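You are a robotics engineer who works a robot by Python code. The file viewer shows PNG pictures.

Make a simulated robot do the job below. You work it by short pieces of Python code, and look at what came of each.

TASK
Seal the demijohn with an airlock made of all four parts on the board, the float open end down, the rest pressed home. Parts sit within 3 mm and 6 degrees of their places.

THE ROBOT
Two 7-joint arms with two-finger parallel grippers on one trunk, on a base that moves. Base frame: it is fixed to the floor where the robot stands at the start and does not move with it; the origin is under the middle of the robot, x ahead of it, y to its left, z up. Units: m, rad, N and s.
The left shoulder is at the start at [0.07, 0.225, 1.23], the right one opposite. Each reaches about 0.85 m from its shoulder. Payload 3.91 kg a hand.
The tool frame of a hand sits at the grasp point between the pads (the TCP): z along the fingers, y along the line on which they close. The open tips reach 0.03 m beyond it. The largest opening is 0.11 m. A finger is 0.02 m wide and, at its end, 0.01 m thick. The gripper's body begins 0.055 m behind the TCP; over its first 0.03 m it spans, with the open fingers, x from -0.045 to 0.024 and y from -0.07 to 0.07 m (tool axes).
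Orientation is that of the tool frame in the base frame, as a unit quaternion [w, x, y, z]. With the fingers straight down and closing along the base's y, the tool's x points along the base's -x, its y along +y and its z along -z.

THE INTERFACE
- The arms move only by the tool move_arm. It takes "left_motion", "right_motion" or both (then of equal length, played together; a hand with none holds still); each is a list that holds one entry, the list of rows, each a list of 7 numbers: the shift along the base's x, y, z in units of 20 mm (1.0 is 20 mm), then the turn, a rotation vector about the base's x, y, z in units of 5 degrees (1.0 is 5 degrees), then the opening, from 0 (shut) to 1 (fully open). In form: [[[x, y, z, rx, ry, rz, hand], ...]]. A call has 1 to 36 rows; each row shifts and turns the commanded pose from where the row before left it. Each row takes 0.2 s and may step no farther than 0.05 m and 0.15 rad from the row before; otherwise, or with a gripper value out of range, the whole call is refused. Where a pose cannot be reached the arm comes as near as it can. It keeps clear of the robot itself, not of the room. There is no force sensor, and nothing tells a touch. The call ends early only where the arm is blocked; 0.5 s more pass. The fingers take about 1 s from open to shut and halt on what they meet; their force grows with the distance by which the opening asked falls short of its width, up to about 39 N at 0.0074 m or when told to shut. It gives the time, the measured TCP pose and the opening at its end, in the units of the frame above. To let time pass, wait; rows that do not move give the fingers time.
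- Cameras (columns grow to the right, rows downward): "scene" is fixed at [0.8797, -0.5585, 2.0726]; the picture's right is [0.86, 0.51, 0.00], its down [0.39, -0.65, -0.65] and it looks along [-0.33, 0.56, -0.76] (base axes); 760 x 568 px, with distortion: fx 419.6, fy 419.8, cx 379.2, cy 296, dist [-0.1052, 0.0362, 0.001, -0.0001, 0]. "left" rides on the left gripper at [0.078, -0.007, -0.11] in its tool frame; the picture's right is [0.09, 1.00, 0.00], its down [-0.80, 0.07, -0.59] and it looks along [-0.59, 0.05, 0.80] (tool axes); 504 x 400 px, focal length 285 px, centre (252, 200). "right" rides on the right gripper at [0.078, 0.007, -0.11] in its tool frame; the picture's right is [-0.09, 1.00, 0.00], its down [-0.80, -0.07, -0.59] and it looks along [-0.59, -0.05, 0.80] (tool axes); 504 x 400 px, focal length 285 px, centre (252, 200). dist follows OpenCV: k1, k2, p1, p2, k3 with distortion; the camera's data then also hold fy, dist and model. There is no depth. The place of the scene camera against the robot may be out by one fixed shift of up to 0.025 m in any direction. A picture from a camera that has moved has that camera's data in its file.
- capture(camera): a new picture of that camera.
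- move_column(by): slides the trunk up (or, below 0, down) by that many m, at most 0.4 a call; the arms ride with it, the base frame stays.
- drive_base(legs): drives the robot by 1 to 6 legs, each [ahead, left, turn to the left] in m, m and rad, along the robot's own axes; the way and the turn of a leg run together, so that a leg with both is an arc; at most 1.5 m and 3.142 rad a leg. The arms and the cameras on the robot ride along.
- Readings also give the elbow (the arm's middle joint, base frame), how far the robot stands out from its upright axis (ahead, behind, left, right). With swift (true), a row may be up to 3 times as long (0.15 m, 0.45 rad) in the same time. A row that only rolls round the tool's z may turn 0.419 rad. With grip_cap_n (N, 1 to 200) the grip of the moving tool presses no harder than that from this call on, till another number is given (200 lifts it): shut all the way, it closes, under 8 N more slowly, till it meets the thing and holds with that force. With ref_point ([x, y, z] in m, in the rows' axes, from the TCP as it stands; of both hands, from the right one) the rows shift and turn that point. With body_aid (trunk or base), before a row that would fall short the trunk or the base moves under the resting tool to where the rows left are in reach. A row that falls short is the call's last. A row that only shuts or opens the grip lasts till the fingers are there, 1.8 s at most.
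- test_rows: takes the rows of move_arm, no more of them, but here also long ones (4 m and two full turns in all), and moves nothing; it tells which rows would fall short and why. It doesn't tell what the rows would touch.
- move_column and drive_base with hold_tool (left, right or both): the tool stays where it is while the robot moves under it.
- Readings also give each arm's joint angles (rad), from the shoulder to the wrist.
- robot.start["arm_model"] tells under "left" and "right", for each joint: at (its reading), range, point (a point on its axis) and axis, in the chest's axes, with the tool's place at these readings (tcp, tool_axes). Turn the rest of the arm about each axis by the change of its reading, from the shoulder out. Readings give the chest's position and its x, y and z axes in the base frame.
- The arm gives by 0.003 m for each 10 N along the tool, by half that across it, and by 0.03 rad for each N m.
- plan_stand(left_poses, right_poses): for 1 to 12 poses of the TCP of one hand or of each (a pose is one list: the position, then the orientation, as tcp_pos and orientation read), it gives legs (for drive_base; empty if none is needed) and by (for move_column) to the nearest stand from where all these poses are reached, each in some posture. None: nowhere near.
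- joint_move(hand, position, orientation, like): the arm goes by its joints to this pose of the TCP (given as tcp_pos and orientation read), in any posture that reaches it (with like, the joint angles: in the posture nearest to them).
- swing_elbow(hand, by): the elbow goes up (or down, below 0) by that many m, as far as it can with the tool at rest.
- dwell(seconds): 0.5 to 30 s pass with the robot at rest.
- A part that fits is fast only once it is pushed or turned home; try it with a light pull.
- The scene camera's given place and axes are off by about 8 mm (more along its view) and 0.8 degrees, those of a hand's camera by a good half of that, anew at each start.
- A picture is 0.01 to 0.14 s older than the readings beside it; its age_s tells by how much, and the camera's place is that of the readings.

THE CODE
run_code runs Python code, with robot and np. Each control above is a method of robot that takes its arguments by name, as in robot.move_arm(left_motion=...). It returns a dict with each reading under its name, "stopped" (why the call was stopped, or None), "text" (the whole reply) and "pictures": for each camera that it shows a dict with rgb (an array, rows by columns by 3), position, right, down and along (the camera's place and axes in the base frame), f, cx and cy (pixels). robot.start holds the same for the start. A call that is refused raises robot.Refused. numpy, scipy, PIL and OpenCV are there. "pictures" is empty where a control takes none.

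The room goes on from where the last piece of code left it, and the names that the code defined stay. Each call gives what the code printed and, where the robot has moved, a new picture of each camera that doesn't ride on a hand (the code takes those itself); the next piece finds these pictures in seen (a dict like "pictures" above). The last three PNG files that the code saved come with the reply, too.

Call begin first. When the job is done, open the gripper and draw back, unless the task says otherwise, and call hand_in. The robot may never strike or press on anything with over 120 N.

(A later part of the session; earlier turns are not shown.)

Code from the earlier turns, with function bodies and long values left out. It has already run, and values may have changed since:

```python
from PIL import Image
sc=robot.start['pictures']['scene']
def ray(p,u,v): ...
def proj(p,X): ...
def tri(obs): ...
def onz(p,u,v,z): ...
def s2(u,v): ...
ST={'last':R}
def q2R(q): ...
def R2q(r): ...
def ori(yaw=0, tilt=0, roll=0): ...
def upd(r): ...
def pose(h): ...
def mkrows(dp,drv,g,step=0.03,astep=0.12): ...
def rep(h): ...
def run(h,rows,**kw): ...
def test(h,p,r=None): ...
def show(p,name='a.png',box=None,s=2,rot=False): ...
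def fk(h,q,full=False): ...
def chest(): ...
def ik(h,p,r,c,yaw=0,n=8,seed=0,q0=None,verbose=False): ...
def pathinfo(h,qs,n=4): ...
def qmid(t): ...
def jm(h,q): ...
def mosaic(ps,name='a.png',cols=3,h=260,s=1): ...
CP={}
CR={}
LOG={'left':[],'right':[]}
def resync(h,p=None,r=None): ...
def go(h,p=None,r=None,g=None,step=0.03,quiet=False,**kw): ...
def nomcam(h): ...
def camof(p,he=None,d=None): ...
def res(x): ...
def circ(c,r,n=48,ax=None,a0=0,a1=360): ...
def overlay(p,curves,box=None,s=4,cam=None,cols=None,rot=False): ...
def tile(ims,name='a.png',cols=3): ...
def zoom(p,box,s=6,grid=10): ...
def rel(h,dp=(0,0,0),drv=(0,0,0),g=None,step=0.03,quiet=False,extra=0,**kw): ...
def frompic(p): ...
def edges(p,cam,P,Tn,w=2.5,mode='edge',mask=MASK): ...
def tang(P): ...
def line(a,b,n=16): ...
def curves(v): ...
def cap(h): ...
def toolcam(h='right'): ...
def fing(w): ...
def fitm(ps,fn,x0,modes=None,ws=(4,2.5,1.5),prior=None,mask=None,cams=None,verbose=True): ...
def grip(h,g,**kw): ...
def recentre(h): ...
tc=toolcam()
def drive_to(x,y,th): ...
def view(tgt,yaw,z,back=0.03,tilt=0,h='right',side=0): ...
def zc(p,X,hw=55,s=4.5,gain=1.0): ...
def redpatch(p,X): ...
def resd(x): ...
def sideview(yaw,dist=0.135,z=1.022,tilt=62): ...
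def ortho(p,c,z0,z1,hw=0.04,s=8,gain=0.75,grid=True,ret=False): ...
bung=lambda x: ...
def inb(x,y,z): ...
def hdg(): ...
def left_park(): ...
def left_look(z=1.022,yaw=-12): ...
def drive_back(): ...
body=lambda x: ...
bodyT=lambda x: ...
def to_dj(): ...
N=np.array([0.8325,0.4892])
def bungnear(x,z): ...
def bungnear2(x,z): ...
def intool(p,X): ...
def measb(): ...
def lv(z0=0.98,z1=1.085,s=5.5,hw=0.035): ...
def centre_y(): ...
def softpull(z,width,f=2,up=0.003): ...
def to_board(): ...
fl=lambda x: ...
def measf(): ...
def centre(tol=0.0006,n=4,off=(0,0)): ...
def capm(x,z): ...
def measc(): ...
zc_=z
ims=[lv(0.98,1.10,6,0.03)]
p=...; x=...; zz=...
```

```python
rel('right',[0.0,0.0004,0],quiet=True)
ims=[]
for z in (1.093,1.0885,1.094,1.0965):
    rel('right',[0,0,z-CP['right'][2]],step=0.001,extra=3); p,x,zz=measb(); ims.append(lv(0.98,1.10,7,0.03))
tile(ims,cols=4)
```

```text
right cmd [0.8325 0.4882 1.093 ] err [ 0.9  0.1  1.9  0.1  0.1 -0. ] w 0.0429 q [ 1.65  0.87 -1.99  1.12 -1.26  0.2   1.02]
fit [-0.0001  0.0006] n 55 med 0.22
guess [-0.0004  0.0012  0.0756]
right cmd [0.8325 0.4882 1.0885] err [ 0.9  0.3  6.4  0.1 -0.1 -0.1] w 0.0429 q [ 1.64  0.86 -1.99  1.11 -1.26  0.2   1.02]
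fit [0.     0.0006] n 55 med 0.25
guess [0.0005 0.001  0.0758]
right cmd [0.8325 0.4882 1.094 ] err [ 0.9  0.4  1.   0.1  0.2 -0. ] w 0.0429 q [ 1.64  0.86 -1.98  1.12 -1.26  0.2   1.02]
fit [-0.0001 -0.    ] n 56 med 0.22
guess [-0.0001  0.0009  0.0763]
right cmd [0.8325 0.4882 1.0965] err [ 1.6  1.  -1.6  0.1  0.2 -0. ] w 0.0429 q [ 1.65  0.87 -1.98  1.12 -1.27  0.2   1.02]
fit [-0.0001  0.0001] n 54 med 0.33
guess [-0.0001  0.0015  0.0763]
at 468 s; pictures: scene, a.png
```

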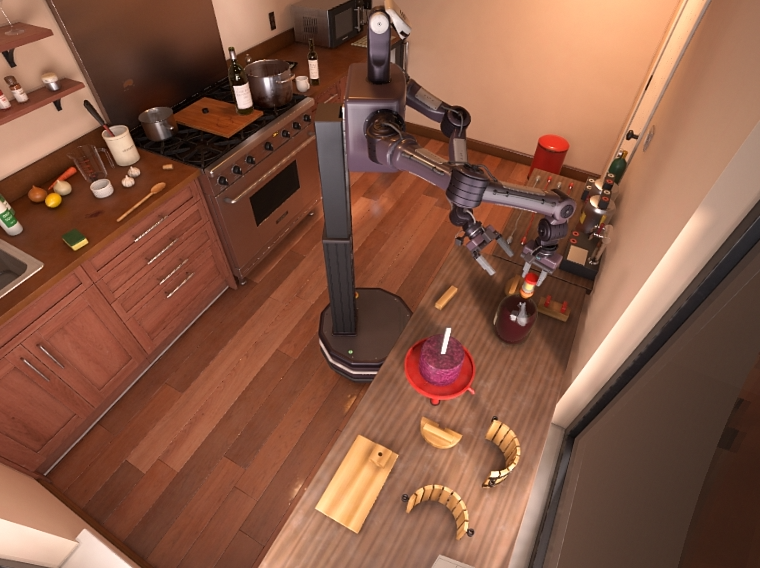

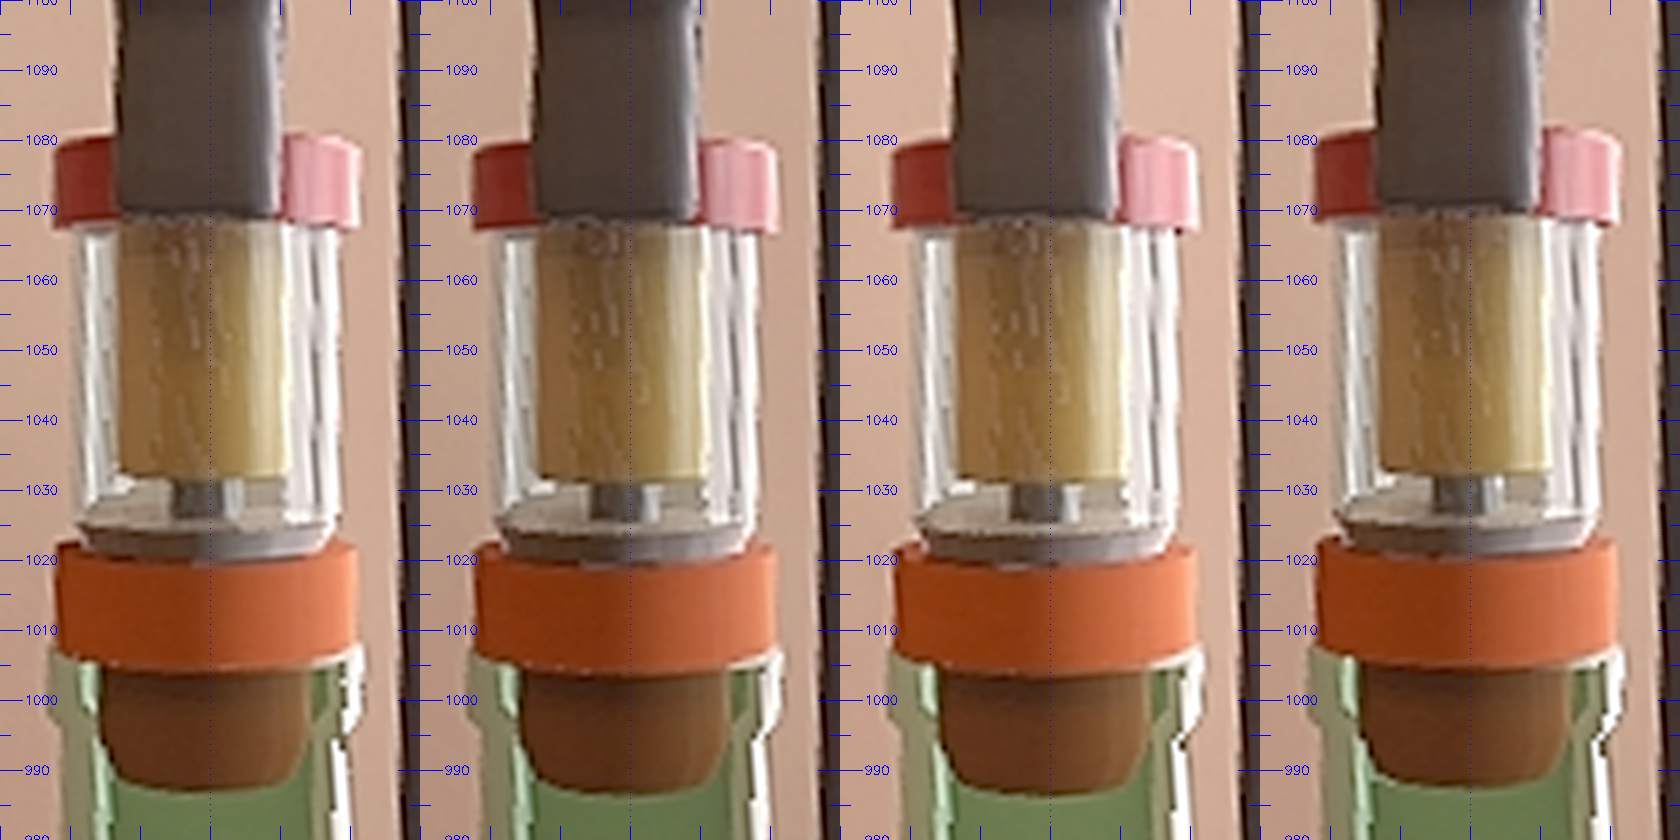

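```python
ims=[lv(0.98,1.10,7,0.03)]
rel('right',[0,0,0.0025],step=0.001,extra=3); ims.append(lv(0.98,1.10,7,0.03))
tile(ims,cols=4)
```

```text
right cmd [0.8325 0.4882 1.099 ] err [ 1.4  0.4 -1.5  0.1  0.2 -0. ] w 0.0429 q [ 1.65  0.87 -1.98  1.13 -1.27  0.2   1.02]
at 469 s; pictures: scene, a.png
```

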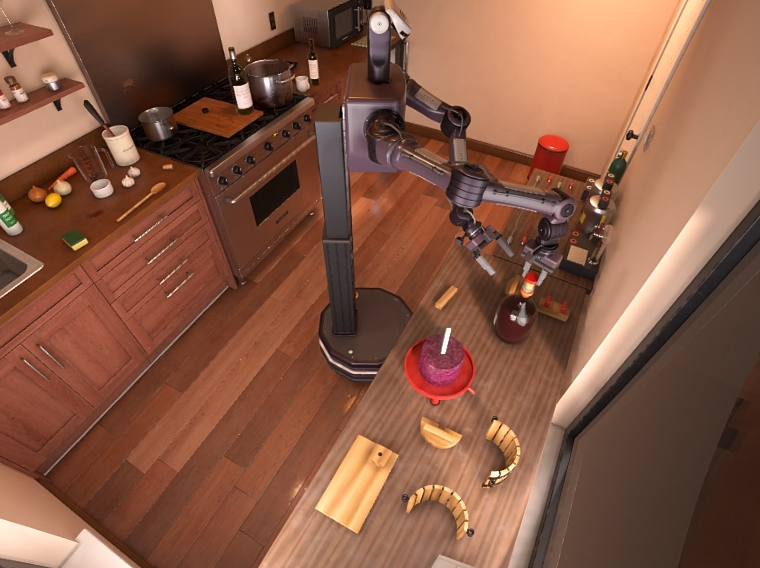

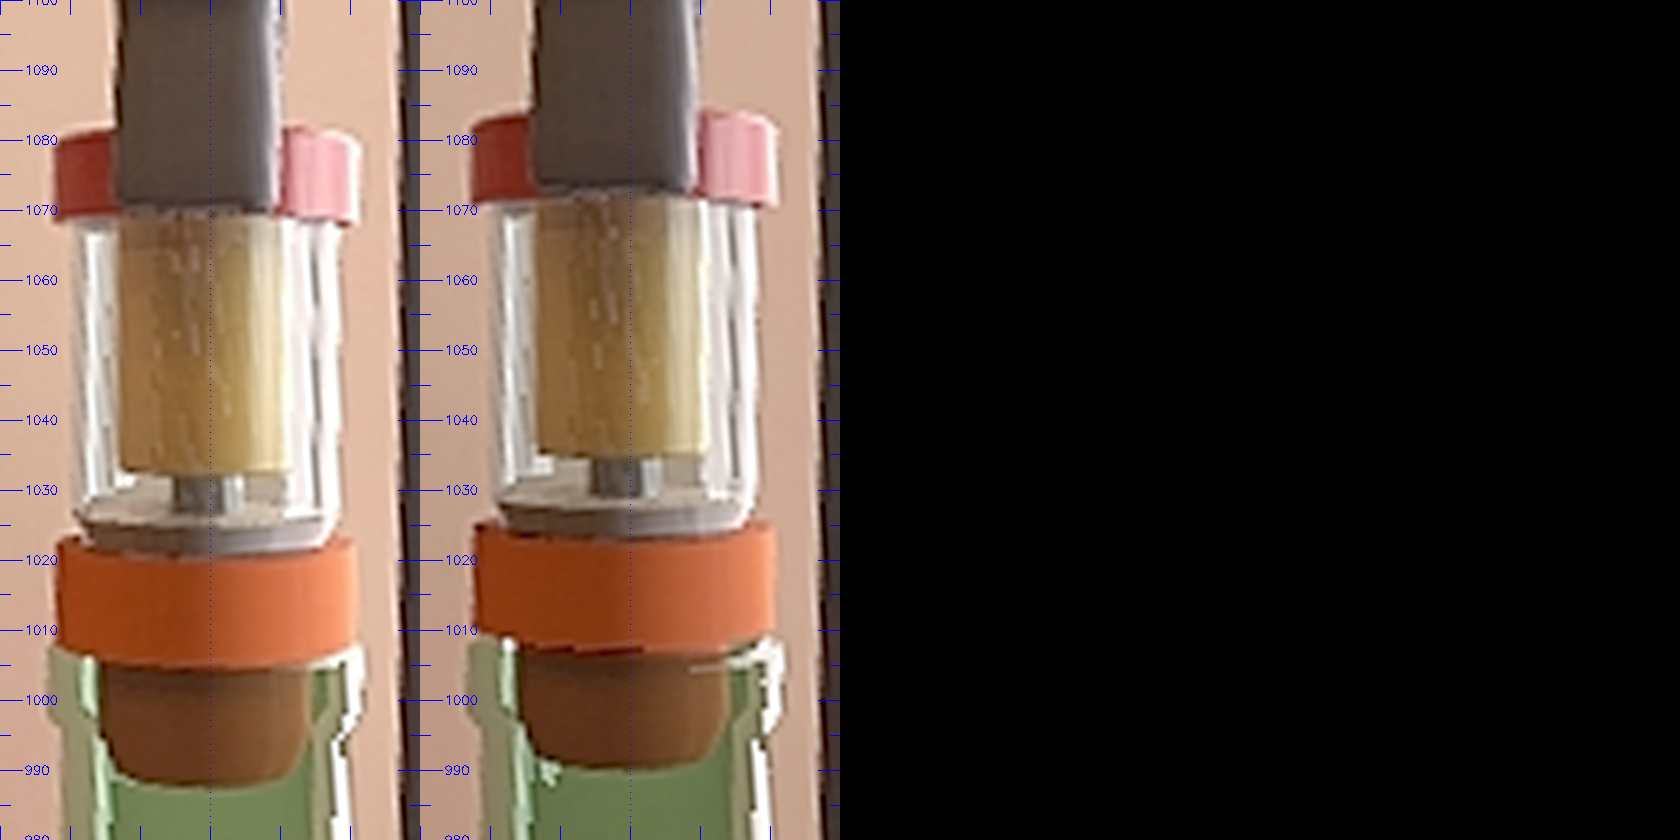

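```python
rel('right',[0,0,1.0885-CP['right'][2]],step=0.001,extra=4); ims=[lv(0.98,1.10,7,0.03)]
rel('right',[0,0,1.094-CP['right'][2]],step=0.001,extra=2)
grip('right',0.47); grip('right',0.68,grip_cap_n=200)
rel('right',[0,0,0.04],step=0.01); ims.append(lv(0.98,1.10,7,0.03))
tile(ims,cols=2)
def slant(yaw,th,back=0.0):
    Rr=ori(yaw,th); corner=np.array([N[0],N[1],1.0078]); return corner-Rr.apply([0.01,0,0.03+back]),Rr
for b in (0.09,0.0): print(slant(78,42,b)[0]); test('right',*slant(78,42,b))
```

```text
right cmd [0.8325 0.4882 1.0885] err [ 0.6  2.1  5.6  0.1  0.1 -0.1] w 0.0429 q [ 1.64  0.86 -1.98  1.11 -1.26  0.2   1.02]
right cmd [0.8325 0.4882 1.094 ] err [ 0.6  2.1  0.1  0.1  0.1 -0. ] w 0.0429 q [ 1.64  0.86 -1.98  1.12 -1.26  0.19  1.02]
width 0.0517 
width 0.0749 
right cmd [0.8325 0.4882 1.134 ] err [ 1.1  2.1 -1.7  0.1  0.2 -0. ] w 0.0749 q [ 1.71  0.88 -1.97  1.15 -1.34  0.2   1.02]
[0.8174 0.4179 1.1037]
every row is in reach
[0.8299 0.4768 1.0368]
every row is in reach
at 477 s; pictures: scene, a.png
```

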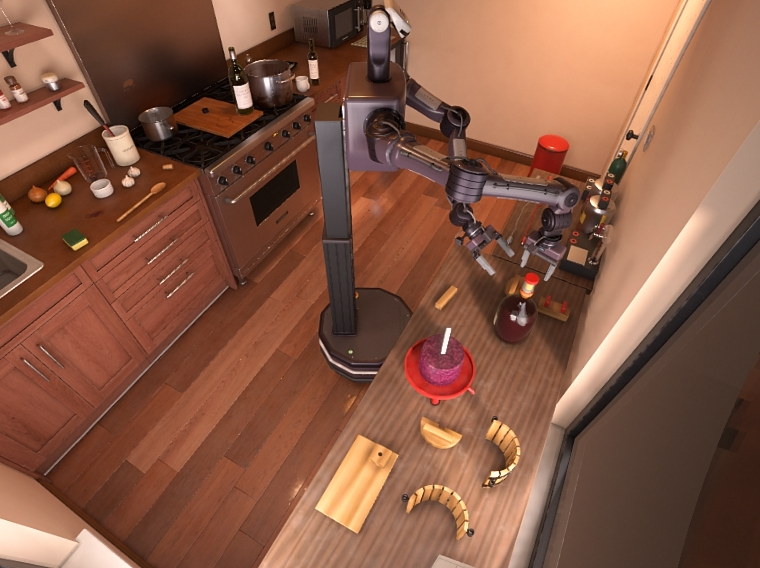

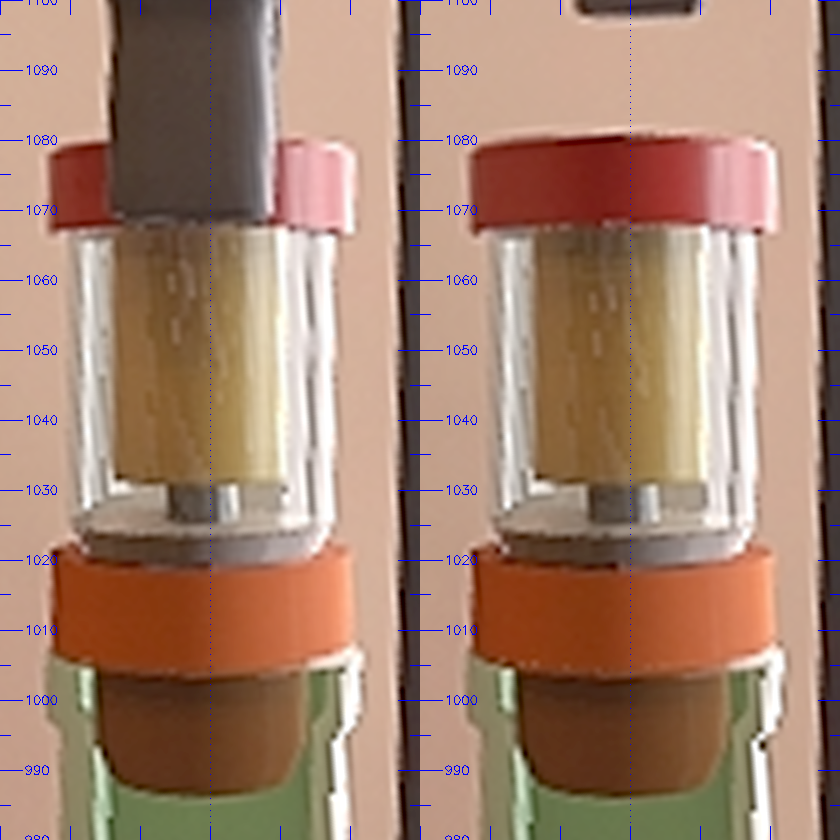

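```python
go('left',*sideview(-12,dist=0.155,z=1.04))
go('right',[0.82,0.44,1.15],ori(78,20))
go('right',*slant(78,42,0.09))
go('right',*slant(78,42,0.03),step=0.01)
REF=cap('left'); p=cap('right')
def stack(x,y): return [circ([x,y,1.019],0.0215),circ([x,y,1.005],0.0215),circ([x,y,1.077],0.0215),circ([x,y,1.0645],0.0215)]
tile([overlay(p,stack(*N),(150,60,350,270),4)],'b.png',1)
tile([lv(0.97,1.12,6,0.09)],cols=1)
```

```text
left cmd [0.6809 0.5214 1.04  ] err [ 1.5  1.4 -0.5 -0.2 -0.2 -0. ] w 0.11 q [ 1.09 -0.29 -2.08  1.14  0.11 -0.77  1.64]
right cmd [0.82 0.44 1.15] err [ 0.4  1.9 -1.4  0.4  0.2  0. ] w 0.0749 q [ 1.71  1.29 -1.87  1.41 -1.13  0.29  0.92]
right cmd [0.8174 0.4179 1.1037] err [ 0.   0.7 -1.6  0.1  0.1 -0.2] w 0.0749 q [ 1.46  1.46 -1.88  1.42 -0.6   0.57  0.89]
right cmd [0.8257 0.4572 1.0591] err [ 0.4  1.  -2.1  0.   0.1 -0. ] w 0.0749 q [ 1.33  1.32 -1.88  1.33 -0.44  0.54  0.98]
at 482 s; pictures: scene, b.png, a.png
```

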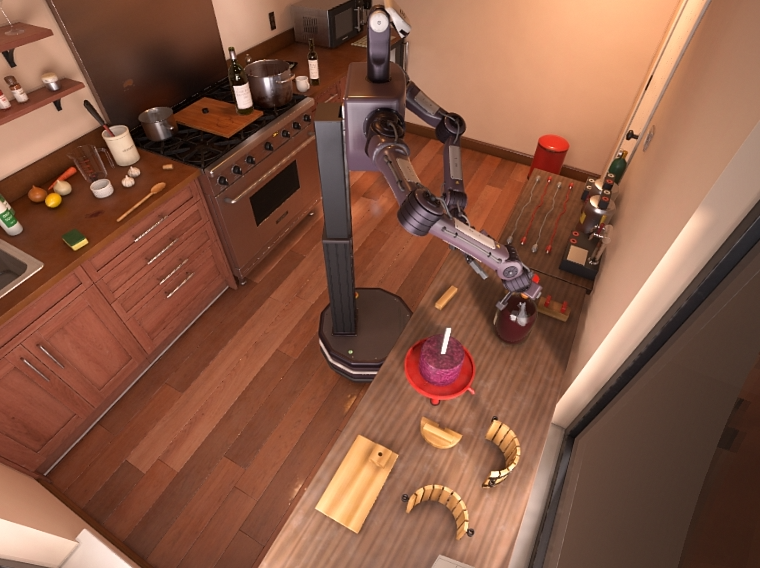

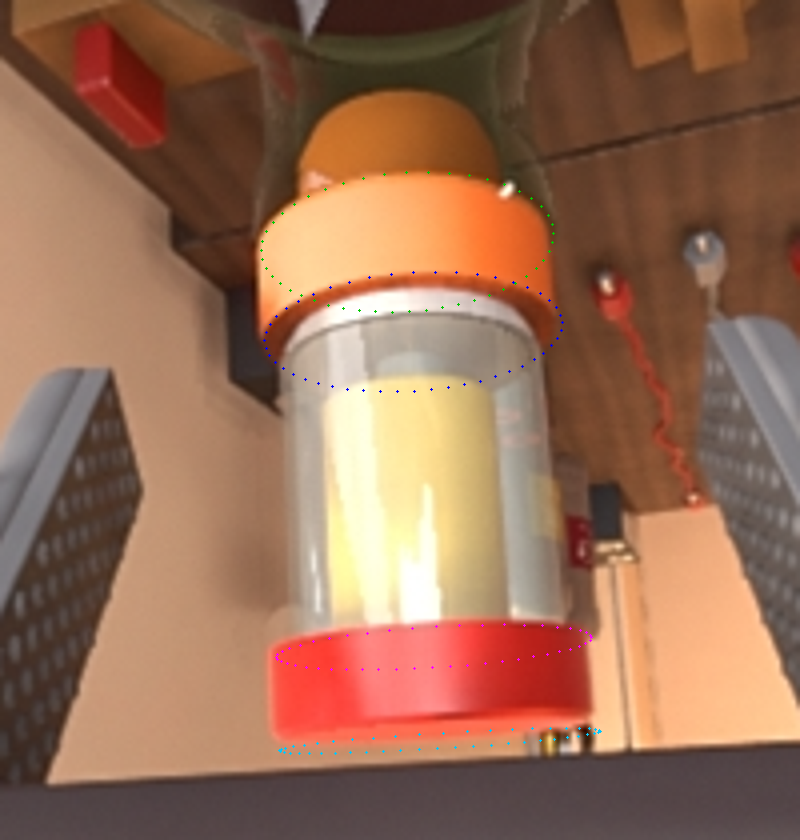

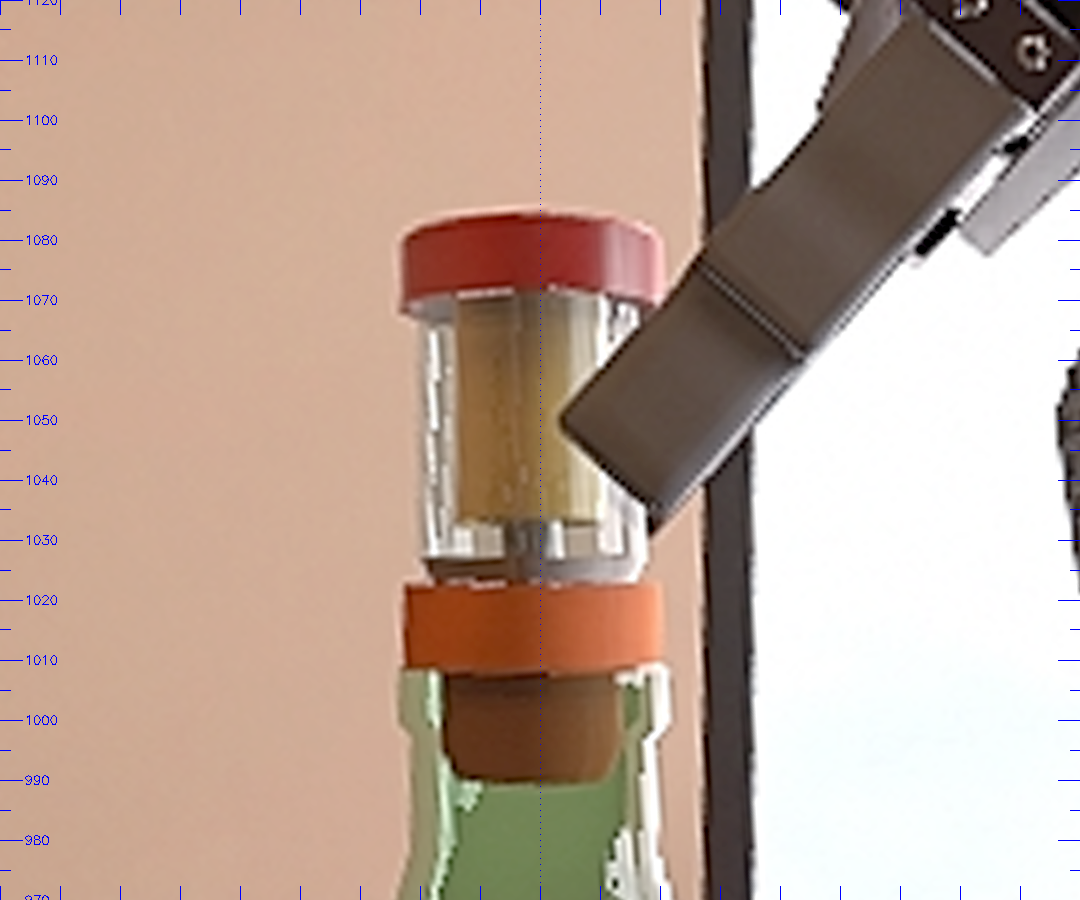

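```python
LOG['right']=LOG['right'][-3:]; recentre('right')
go('right',*slant(78,42,0.014),step=0.005); a=lv(0.98,1.115,5.5,0.07)
go('right',*slant(78,42,0.0),step=0.004); b=lv(0.98,1.115,5.5,0.07)
def meas_side():
    p=cap('right'); cam=camof(p); u=np.radians(78); 
    def fn(x):
        o=[]
        for z in (1.005,1.019): o.append(circ([x[0],x[1],z+x[2]],0.0215,40,a0=78+180-80,a1=78+180+80))
        for s in (1,-1):
            a=np.radians(78+180+s*81); c=np.array([x[0]+0.0215*np.cos(a),x[1]+0.0215*np.sin(a),x[2]])
            o.append(line(c+[0,0,1.005],c+[0,0,1.019],14))
        return o
    x=fitm([p],fn,[N[0],N[1],0],ws=(3,2,1.5)); g=intool(p,[x[0],x[1],1.012+x[2]]); print('flange in tool',g,'tcp',p['cp']); return p,fn(x),g
for i in range(4):
    p,cs,g=meas_side()
    if abs(g[1])<0.0003: break
    rel('right',p['cr'].apply([0,g[1]*0.7,0]))
tile([a,b],cols=2); tile([overlay(p,cs,(150,80,350,270),4)],'b.png',1)
```

```text
offset [ 0.28  1.19 -1.68  0.17  0.12 -0.09]
right cmd [0.8279 0.4677 1.0472] err [-0.9 -1.2 -1.2  0.   0.1 -0. ] w 0.0749 q [ 1.31  1.28 -1.88  1.31 -0.41  0.53  0.99]
right cmd [0.8299 0.4768 1.0368] err [-0.5 -0.1 -1.2  0.   0.1 -0. ] w 0.0749 q [ 1.28  1.25 -1.88  1.28 -0.38  0.52  1.01]
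fit [ 0.8339  0.4906 -0.0014] n 107 med 0.18
flange in tool [ 0.0058 -0.0013  0.0291] tcp [0.8294 0.476  1.0361]
right cmd [0.8308 0.4766 1.0368] err [-0.4 -0.2  0.3  0.   0.1 -0. ] w 0.0749 q [ 1.28  1.25 -1.87  1.28 -0.38  0.52  1.  ]
fit [ 0.8336  0.4912 -0.0008] n 107 med 0.18
flange in tool [ 0.0062 -0.0009  0.0297] tcp [0.8295 0.4765 1.0374]
right cmd [0.8314 0.4765 1.0368] err [-0.7 -0.6  0.3  0.   0.1 -0. ] w 0.0749 q [ 1.28  1.25 -1.87  1.28 -0.38  0.53  1.  ]
fit [ 0.8335  0.4915 -0.0005] n 106 med 0.17
flange in tool [0.0058 0.0004 0.0298] tcp [0.8307 0.4761 1.0375]
right cmd [0.8311 0.4766 1.0368] err [-0.5 -0.7  0.2  0.   0.1 -0. ] w 0.0749 q [ 1.28  1.25 -1.87  1.28 -0.38  0.53  1.  ]
fit [ 0.8335  0.4914 -0.0004] n 107 med 0.19
flange in tool [0.0057 0.0003 0.0296] tcp [0.8306 0.4761 1.0374]
right cmd [0.8309 0.4766 1.0368] err [-0.3 -0.7  0.2  0.   0.1 -0. ] w 0.0749 q [ 1.28  1.25 -1.87  1.28 -0.38  0.53  1.  ]
at 486 s; pictures: scene, a.png, b.png
```

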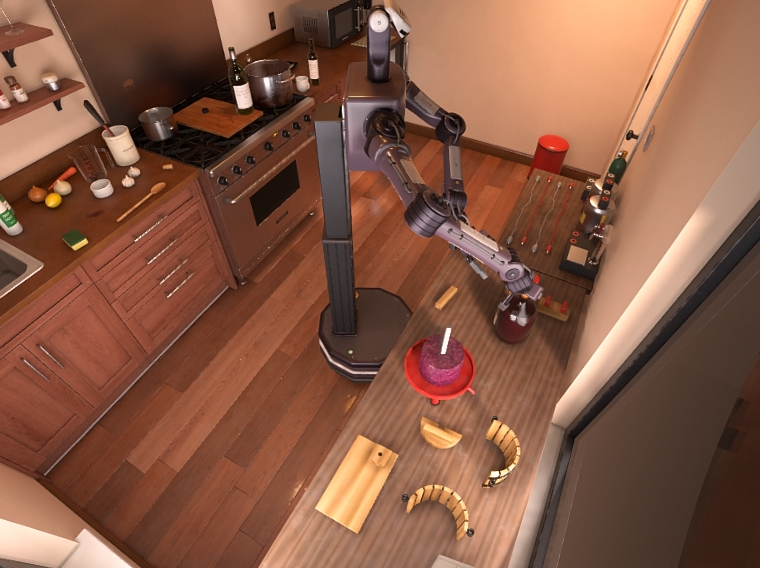

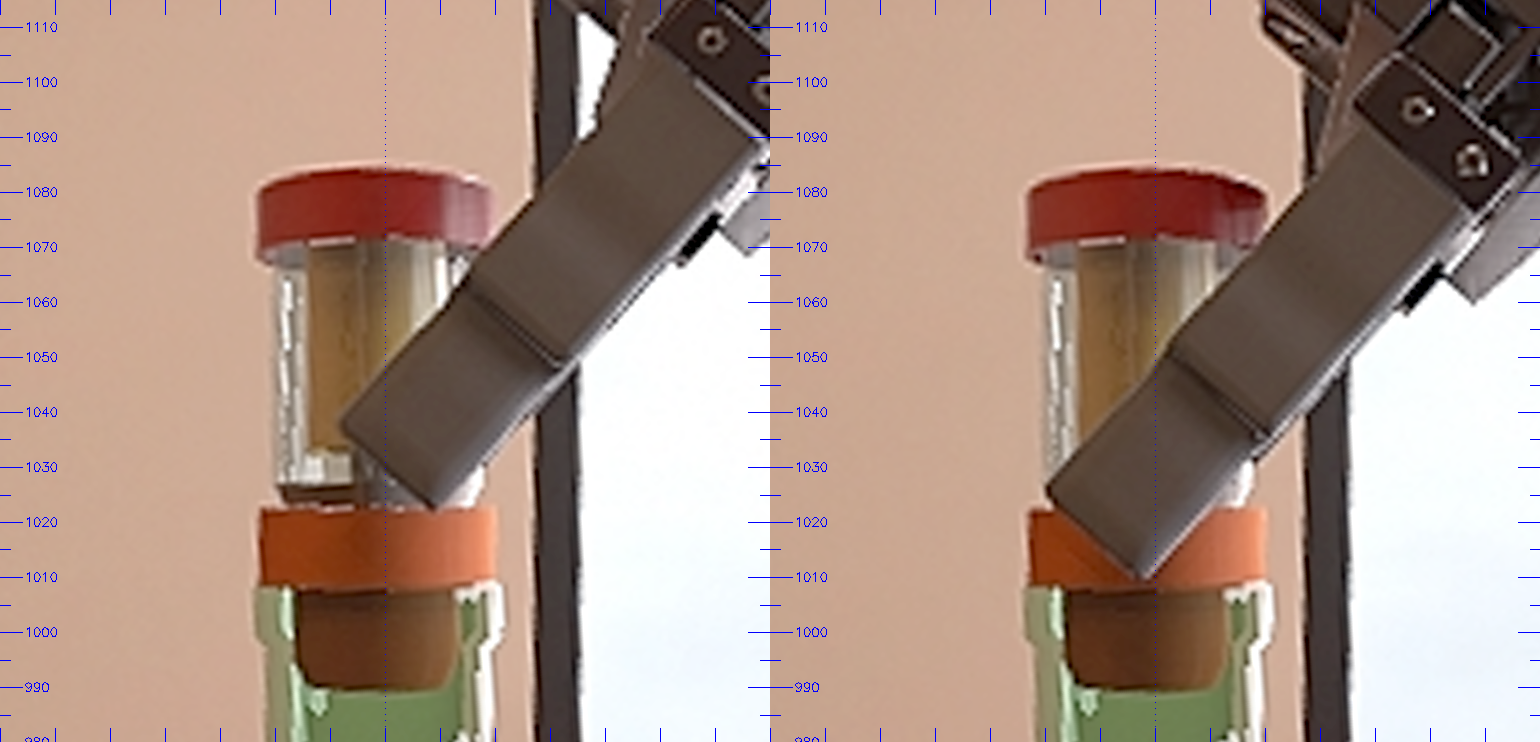

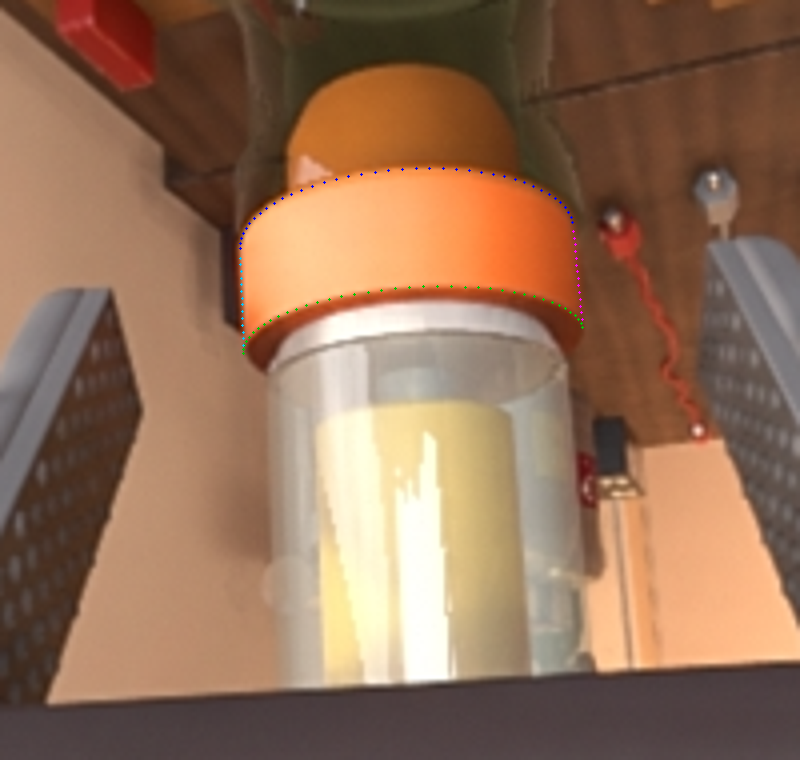

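```python
def both(): 
    p=cap('right'); return lv(0.98,1.09,6,0.035),zoom(p,(195,85,315,200),3.5,10)
grip('right',0.049/0.11)
o=[both()]
grip('right',0.0,grip_cap_n=2); rel('right',extra=4); o.append(both())
grip('right',0.0,grip_cap_n=7); rel('right',extra=3); o.append(both())
rel('right',[0,0,0.002],step=0.0007,extra=3); o.append(both())
tile([a for a,b in o],cols=4); tile([b for a,b in o],'b.png',4)
```

```text
width 0.0489 
width 0.0426 
right cmd [0.8309 0.4766 1.0368] err [-1.1 -1.4 -1.3  0.1  0.1  0.1] w 0.0426 q [ 1.27  1.24 -1.87  1.27 -0.38  0.54  1.  ]
width 0.0426 
right cmd [0.8309 0.4766 1.0368] err [-1.1 -1.4 -1.3  0.1  0.1  0.1] w 0.0426 q [ 1.27  1.24 -1.87  1.27 -0.38  0.54  1.  ]
right cmd [0.8309 0.4766 1.0388] err [-1.1 -1.4 -3.2  0.1  0.1  0.1] w 0.0426 q [ 1.35  1.24 -1.98  1.28 -0.34  0.55  1.04]
at 493 s; pictures: scene, a.png, b.png
```

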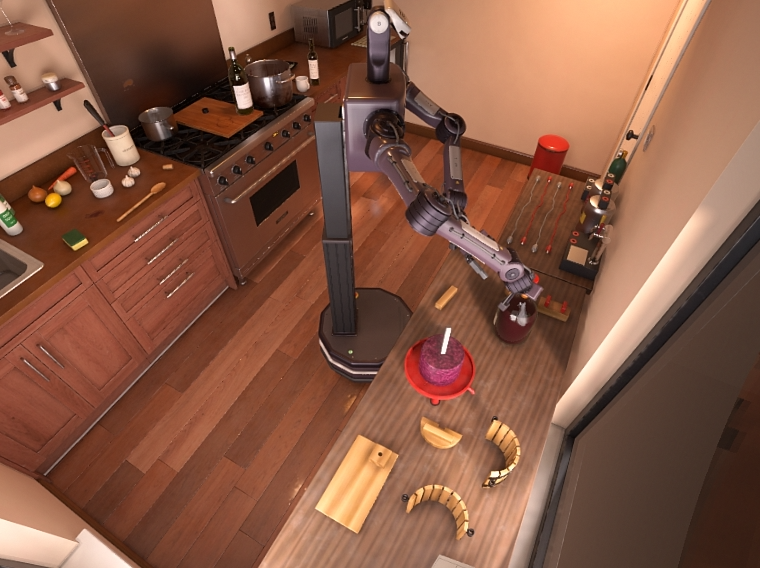

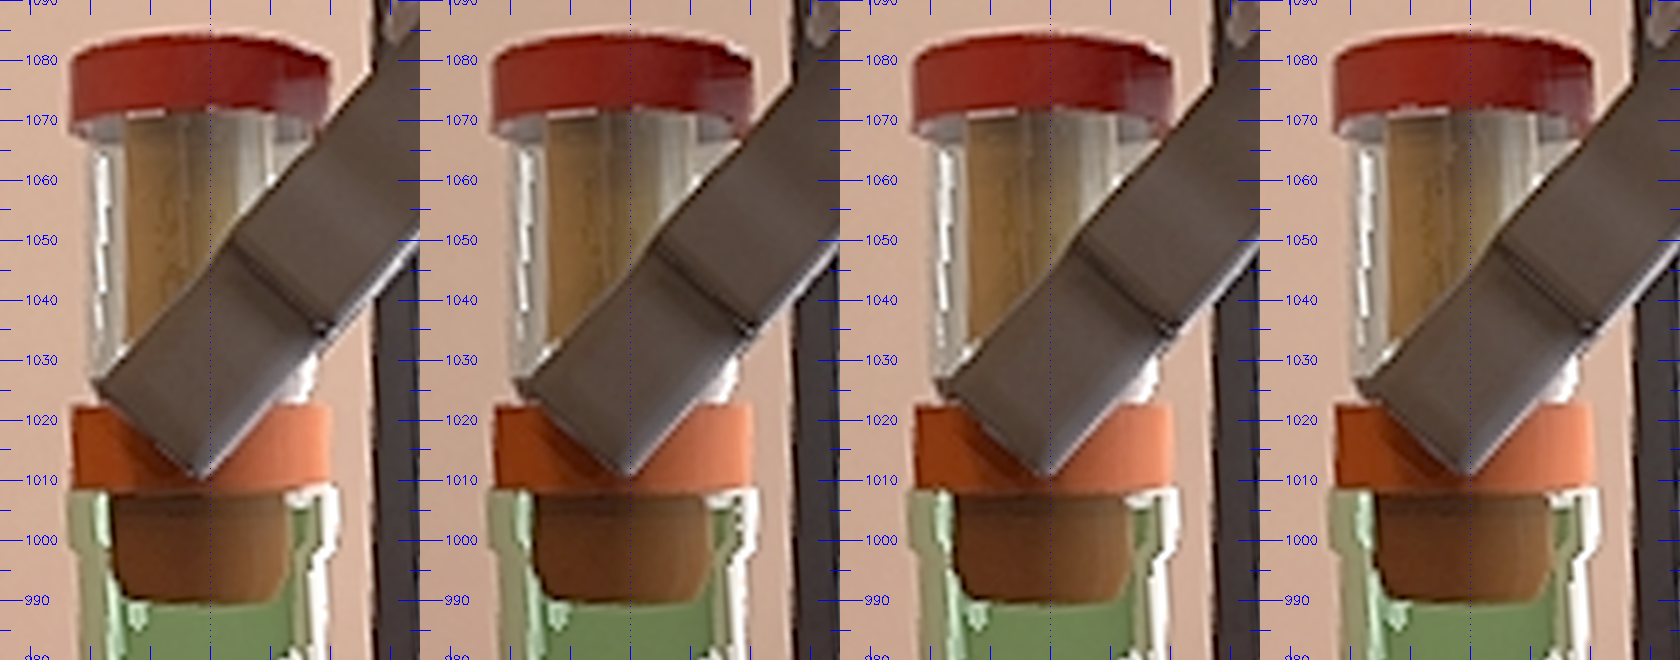

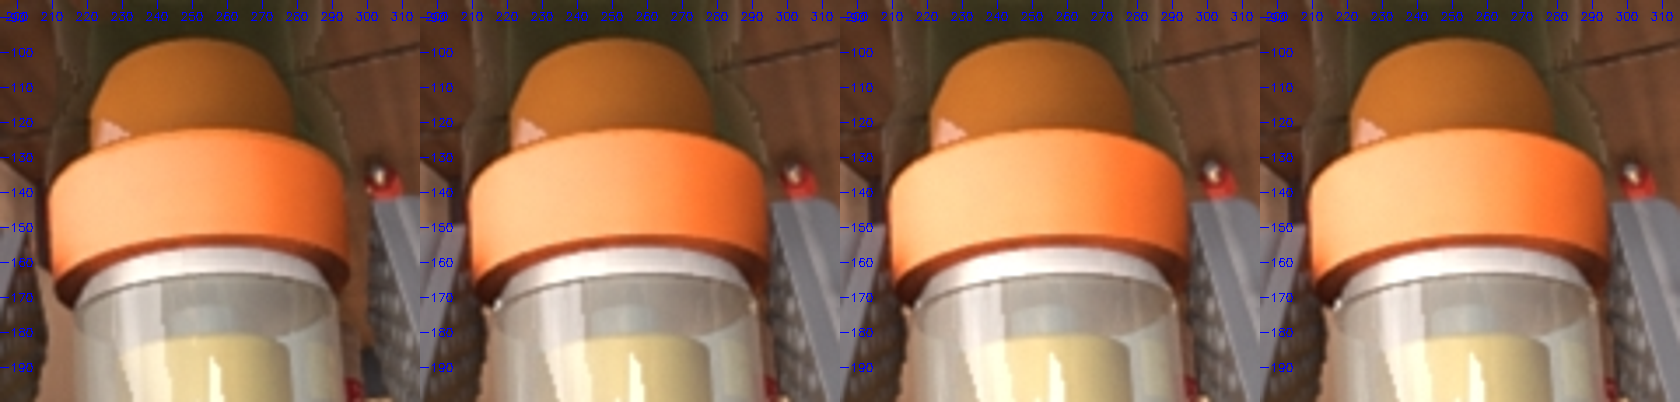

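```python
rel('right',[0,0,-0.004],step=0.0007,extra=3); o=[both()]
rel('right',[0,0,0.004],step=0.0007,extra=3); o.append(both())
rel('right',[0,0,-0.002],step=0.0007,extra=2)
grip('right',0.05/0.11); grip('right',0.8,grip_cap_n=200); o.append(both())
go('right',*slant(78,42,0.04),step=0.01)
pA=cap('right'); o.append(both())
go('right',*slant(78,42,0.09),step=0.02)
tile([a for a,b in o],cols=4)
show(pA,'b.png',(170,50,340,260),4.5,rot=True)
```

```text
right cmd [0.8309 0.4766 1.0348] err [-0.6 -0.8  1.3  0.3  0.1  0.2] w 0.0426 q [ 1.35  1.24 -1.98  1.28 -0.34  0.56  1.04]
right cmd [0.8309 0.4766 1.0388] err [-0.5 -0.7 -2.6 -0.1  0.3  0.3] w 0.0426 q [ 1.35  1.24 -1.98  1.29 -0.35  0.55  1.03]
right cmd [0.8309 0.4766 1.0368] err [-0.6 -0.7 -0.6  0.1  0.1  0.3] w 0.0426 q [ 1.35  1.24 -1.98  1.28 -0.34  0.55  1.03]
width 0.0497 
width 0.0877 
right cmd [0.8243 0.4507 1.0665] err [ 2.6 -1.5  2.3 -0.2 -0.  -0.2] w 0.0877 q [ 1.43  1.35 -1.96  1.36 -0.46  0.55  0.98]
right cmd [0.8174 0.4179 1.1037] err [ 2.3 -0.7  2.  -0.2  0.  -0.3] w 0.0877 q [ 1.52  1.47 -1.93  1.42 -0.61  0.57  0.89]
at 503 s; pictures: scene, a.png, b.png
```

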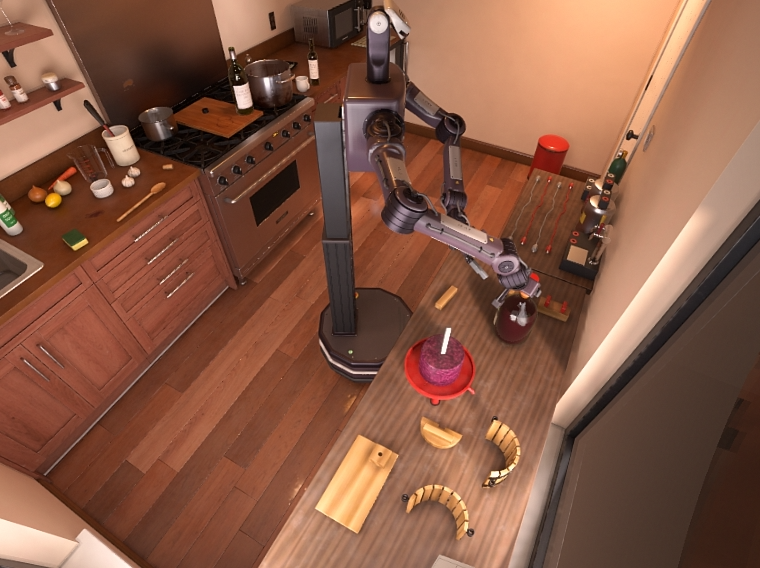

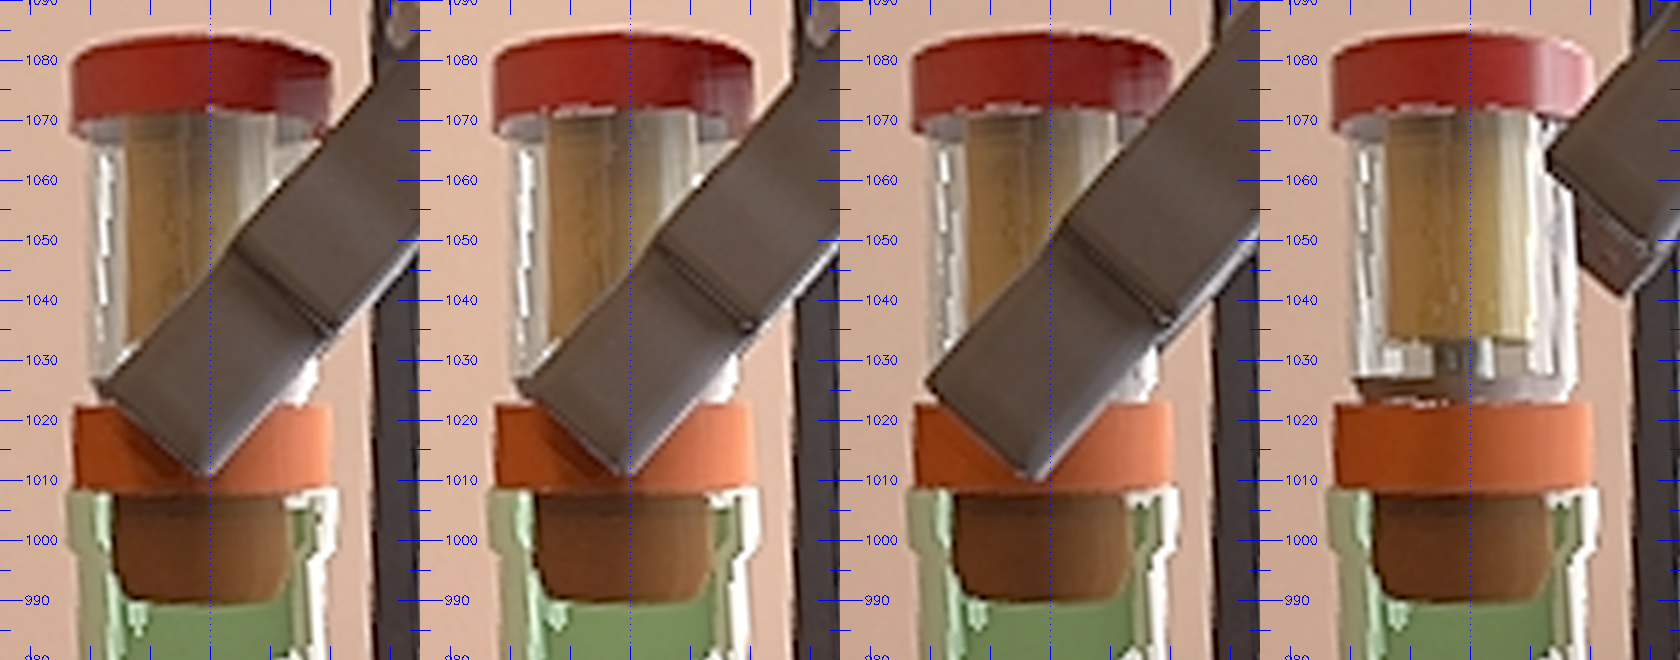

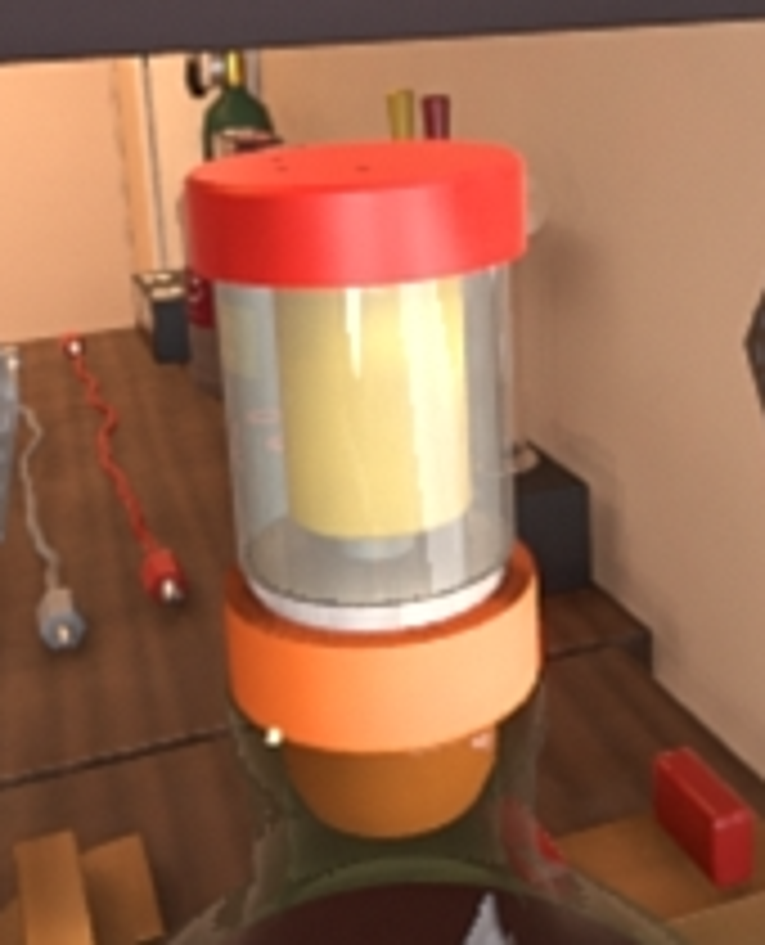

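```python
go('right',[0.79,0.39,1.17],ori(70,25),g=1.0)
go('right',[0.66,0.44,1.19],ori(65,5))
upd(robot.dwell(seconds=3))
REF=cap('left'); a=lv(0.96,1.095,7,0.04)
left_park()
s_=robot.capture(camera='scene')['pictures']['scene']
i0=Image.fromarray(sc['rgb']).crop((300,240,620,560)).resize((800,800),Image.LANCZOS)
i1=Image.fromarray(s_['rgb']).crop((300,240,620,560)).resize((800,800),Image.LANCZOS)
tile([np.array(i0),np.array(i1)],'b.png',2); tile([a],'a.png',1)
print(ST['last']['text'])
```

```text
right cmd [0.79 0.39 1.17] err [ 1.   1.9  1.  -0.1  0.1  0.2] w 0.1097 q [ 1.71  1.56 -1.77  1.61 -1.15  0.25  0.98]
right cmd [0.66 0.44 1.19] err [ 2.8 -0.1 -0.8  0.1  0.2 -0.1] w 0.1097 q [ 2.26  1.47 -2.23  2.08 -1.48  0.07  1.57]
left cmd [0.6  0.62 1.1 ] err [ 1.   1.2 -0.7 -0.1 -0.5 -0.1] w 0.11 q [ 1.23  0.17 -1.75  1.74 -0.54 -0.73  1.77]
left cmd [0.54 0.72 1.2 ] err [ 1.9  0.8  0.6 -0.3 -0.2  0.1] w 0.11 q [ 1.49  0.33 -1.5   1.99 -1.3  -0.47  2.42]
left cmd [0.4228 0.9856 1.28  ] err [ 2.4 -1.6 -1.2 -0.2 -0.4 -0. ] w 0.11 q [ 2.26  0.97 -2.03  2.18 -1.31  0.05  2.75]
t: 515.6
left_tcp_pos: [0.4252, 0.984, 1.2788]
left_orientation: [0.17, -0.261, 0.949, 0.043]
left_gripper_width: 0.11
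left_joint angles: [2.258, 0.972, -2.03, 2.183, -1.312, 0.052, 2.747]
left_elbow: [0.0892, 1.0724, 1.5502]
right_tcp_pos: [0.6618, 0.4413, 1.1907]
right_orientation: [0.037, -0.536, 0.843, 0.026]
right_gripper_width: 0.1097
right_joint angles: [2.307, 1.473, -2.29, 2.079, -1.461, 0.068, 1.562]
right_elbow: [0.498, 0.1701, 1.4604]
left joints allow a turn about the tool's z of: [5.76, -0.175]
trunk travel left (down, up): [-0.936, 0.004]
robot x, y, heading: [0.1397, 0.5615, 0.536]
stands out: [0.483, 0.265, 0.534, 0.592]
chest position: [0.143, 0.566, 1.44]
chest axes: [[0.8592, 0.5116, -0.0031], [-0.5116, 0.8592, 0.0005], [0.0029, 0.0012, 1.0]]
at 516 s; pictures: scene, b.png, a.png
```

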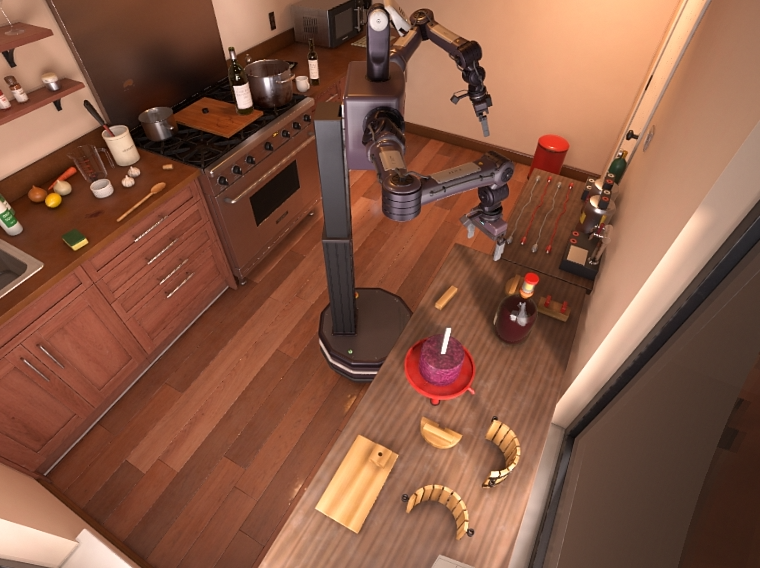

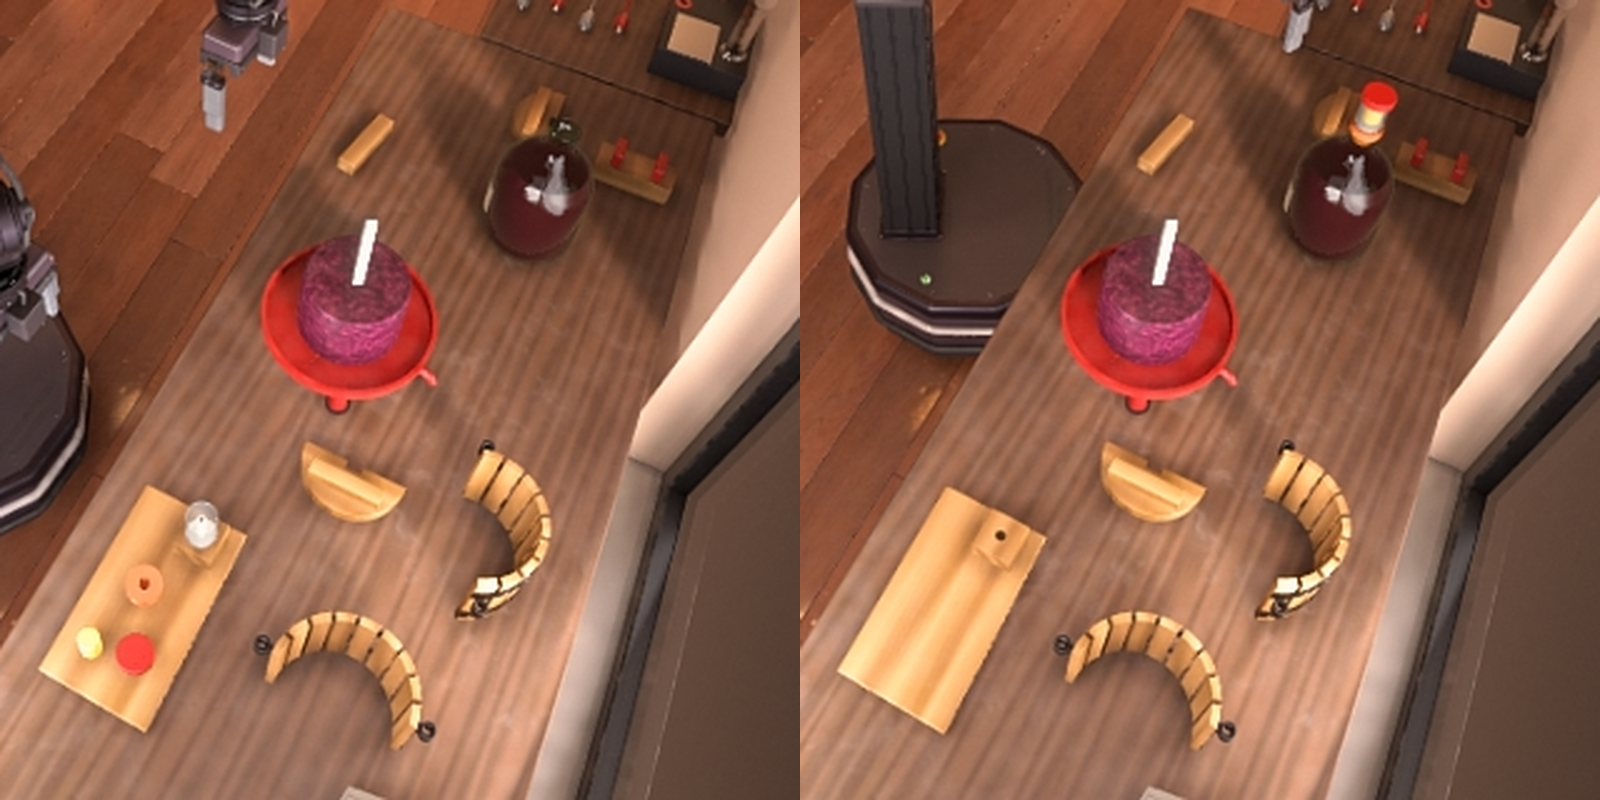

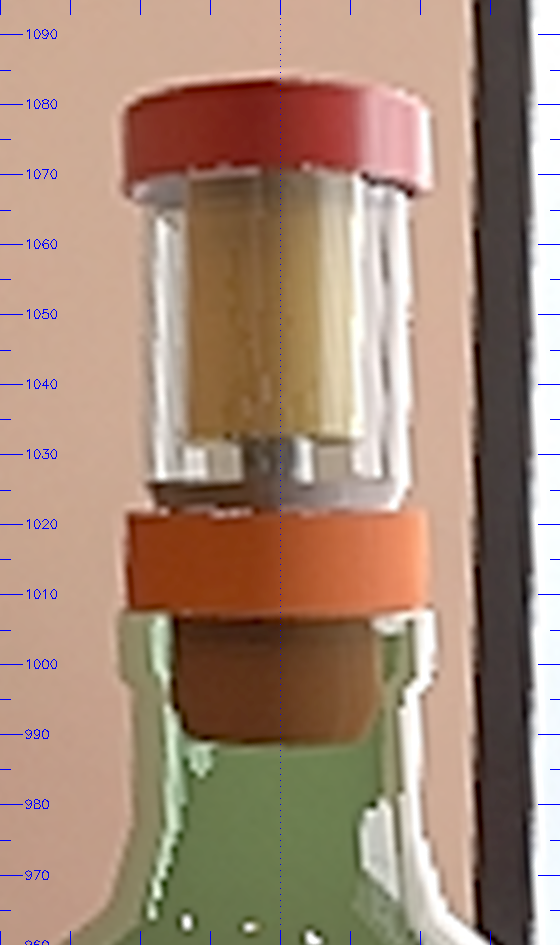

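Request:
hand_in()

```text
Handed in.
```

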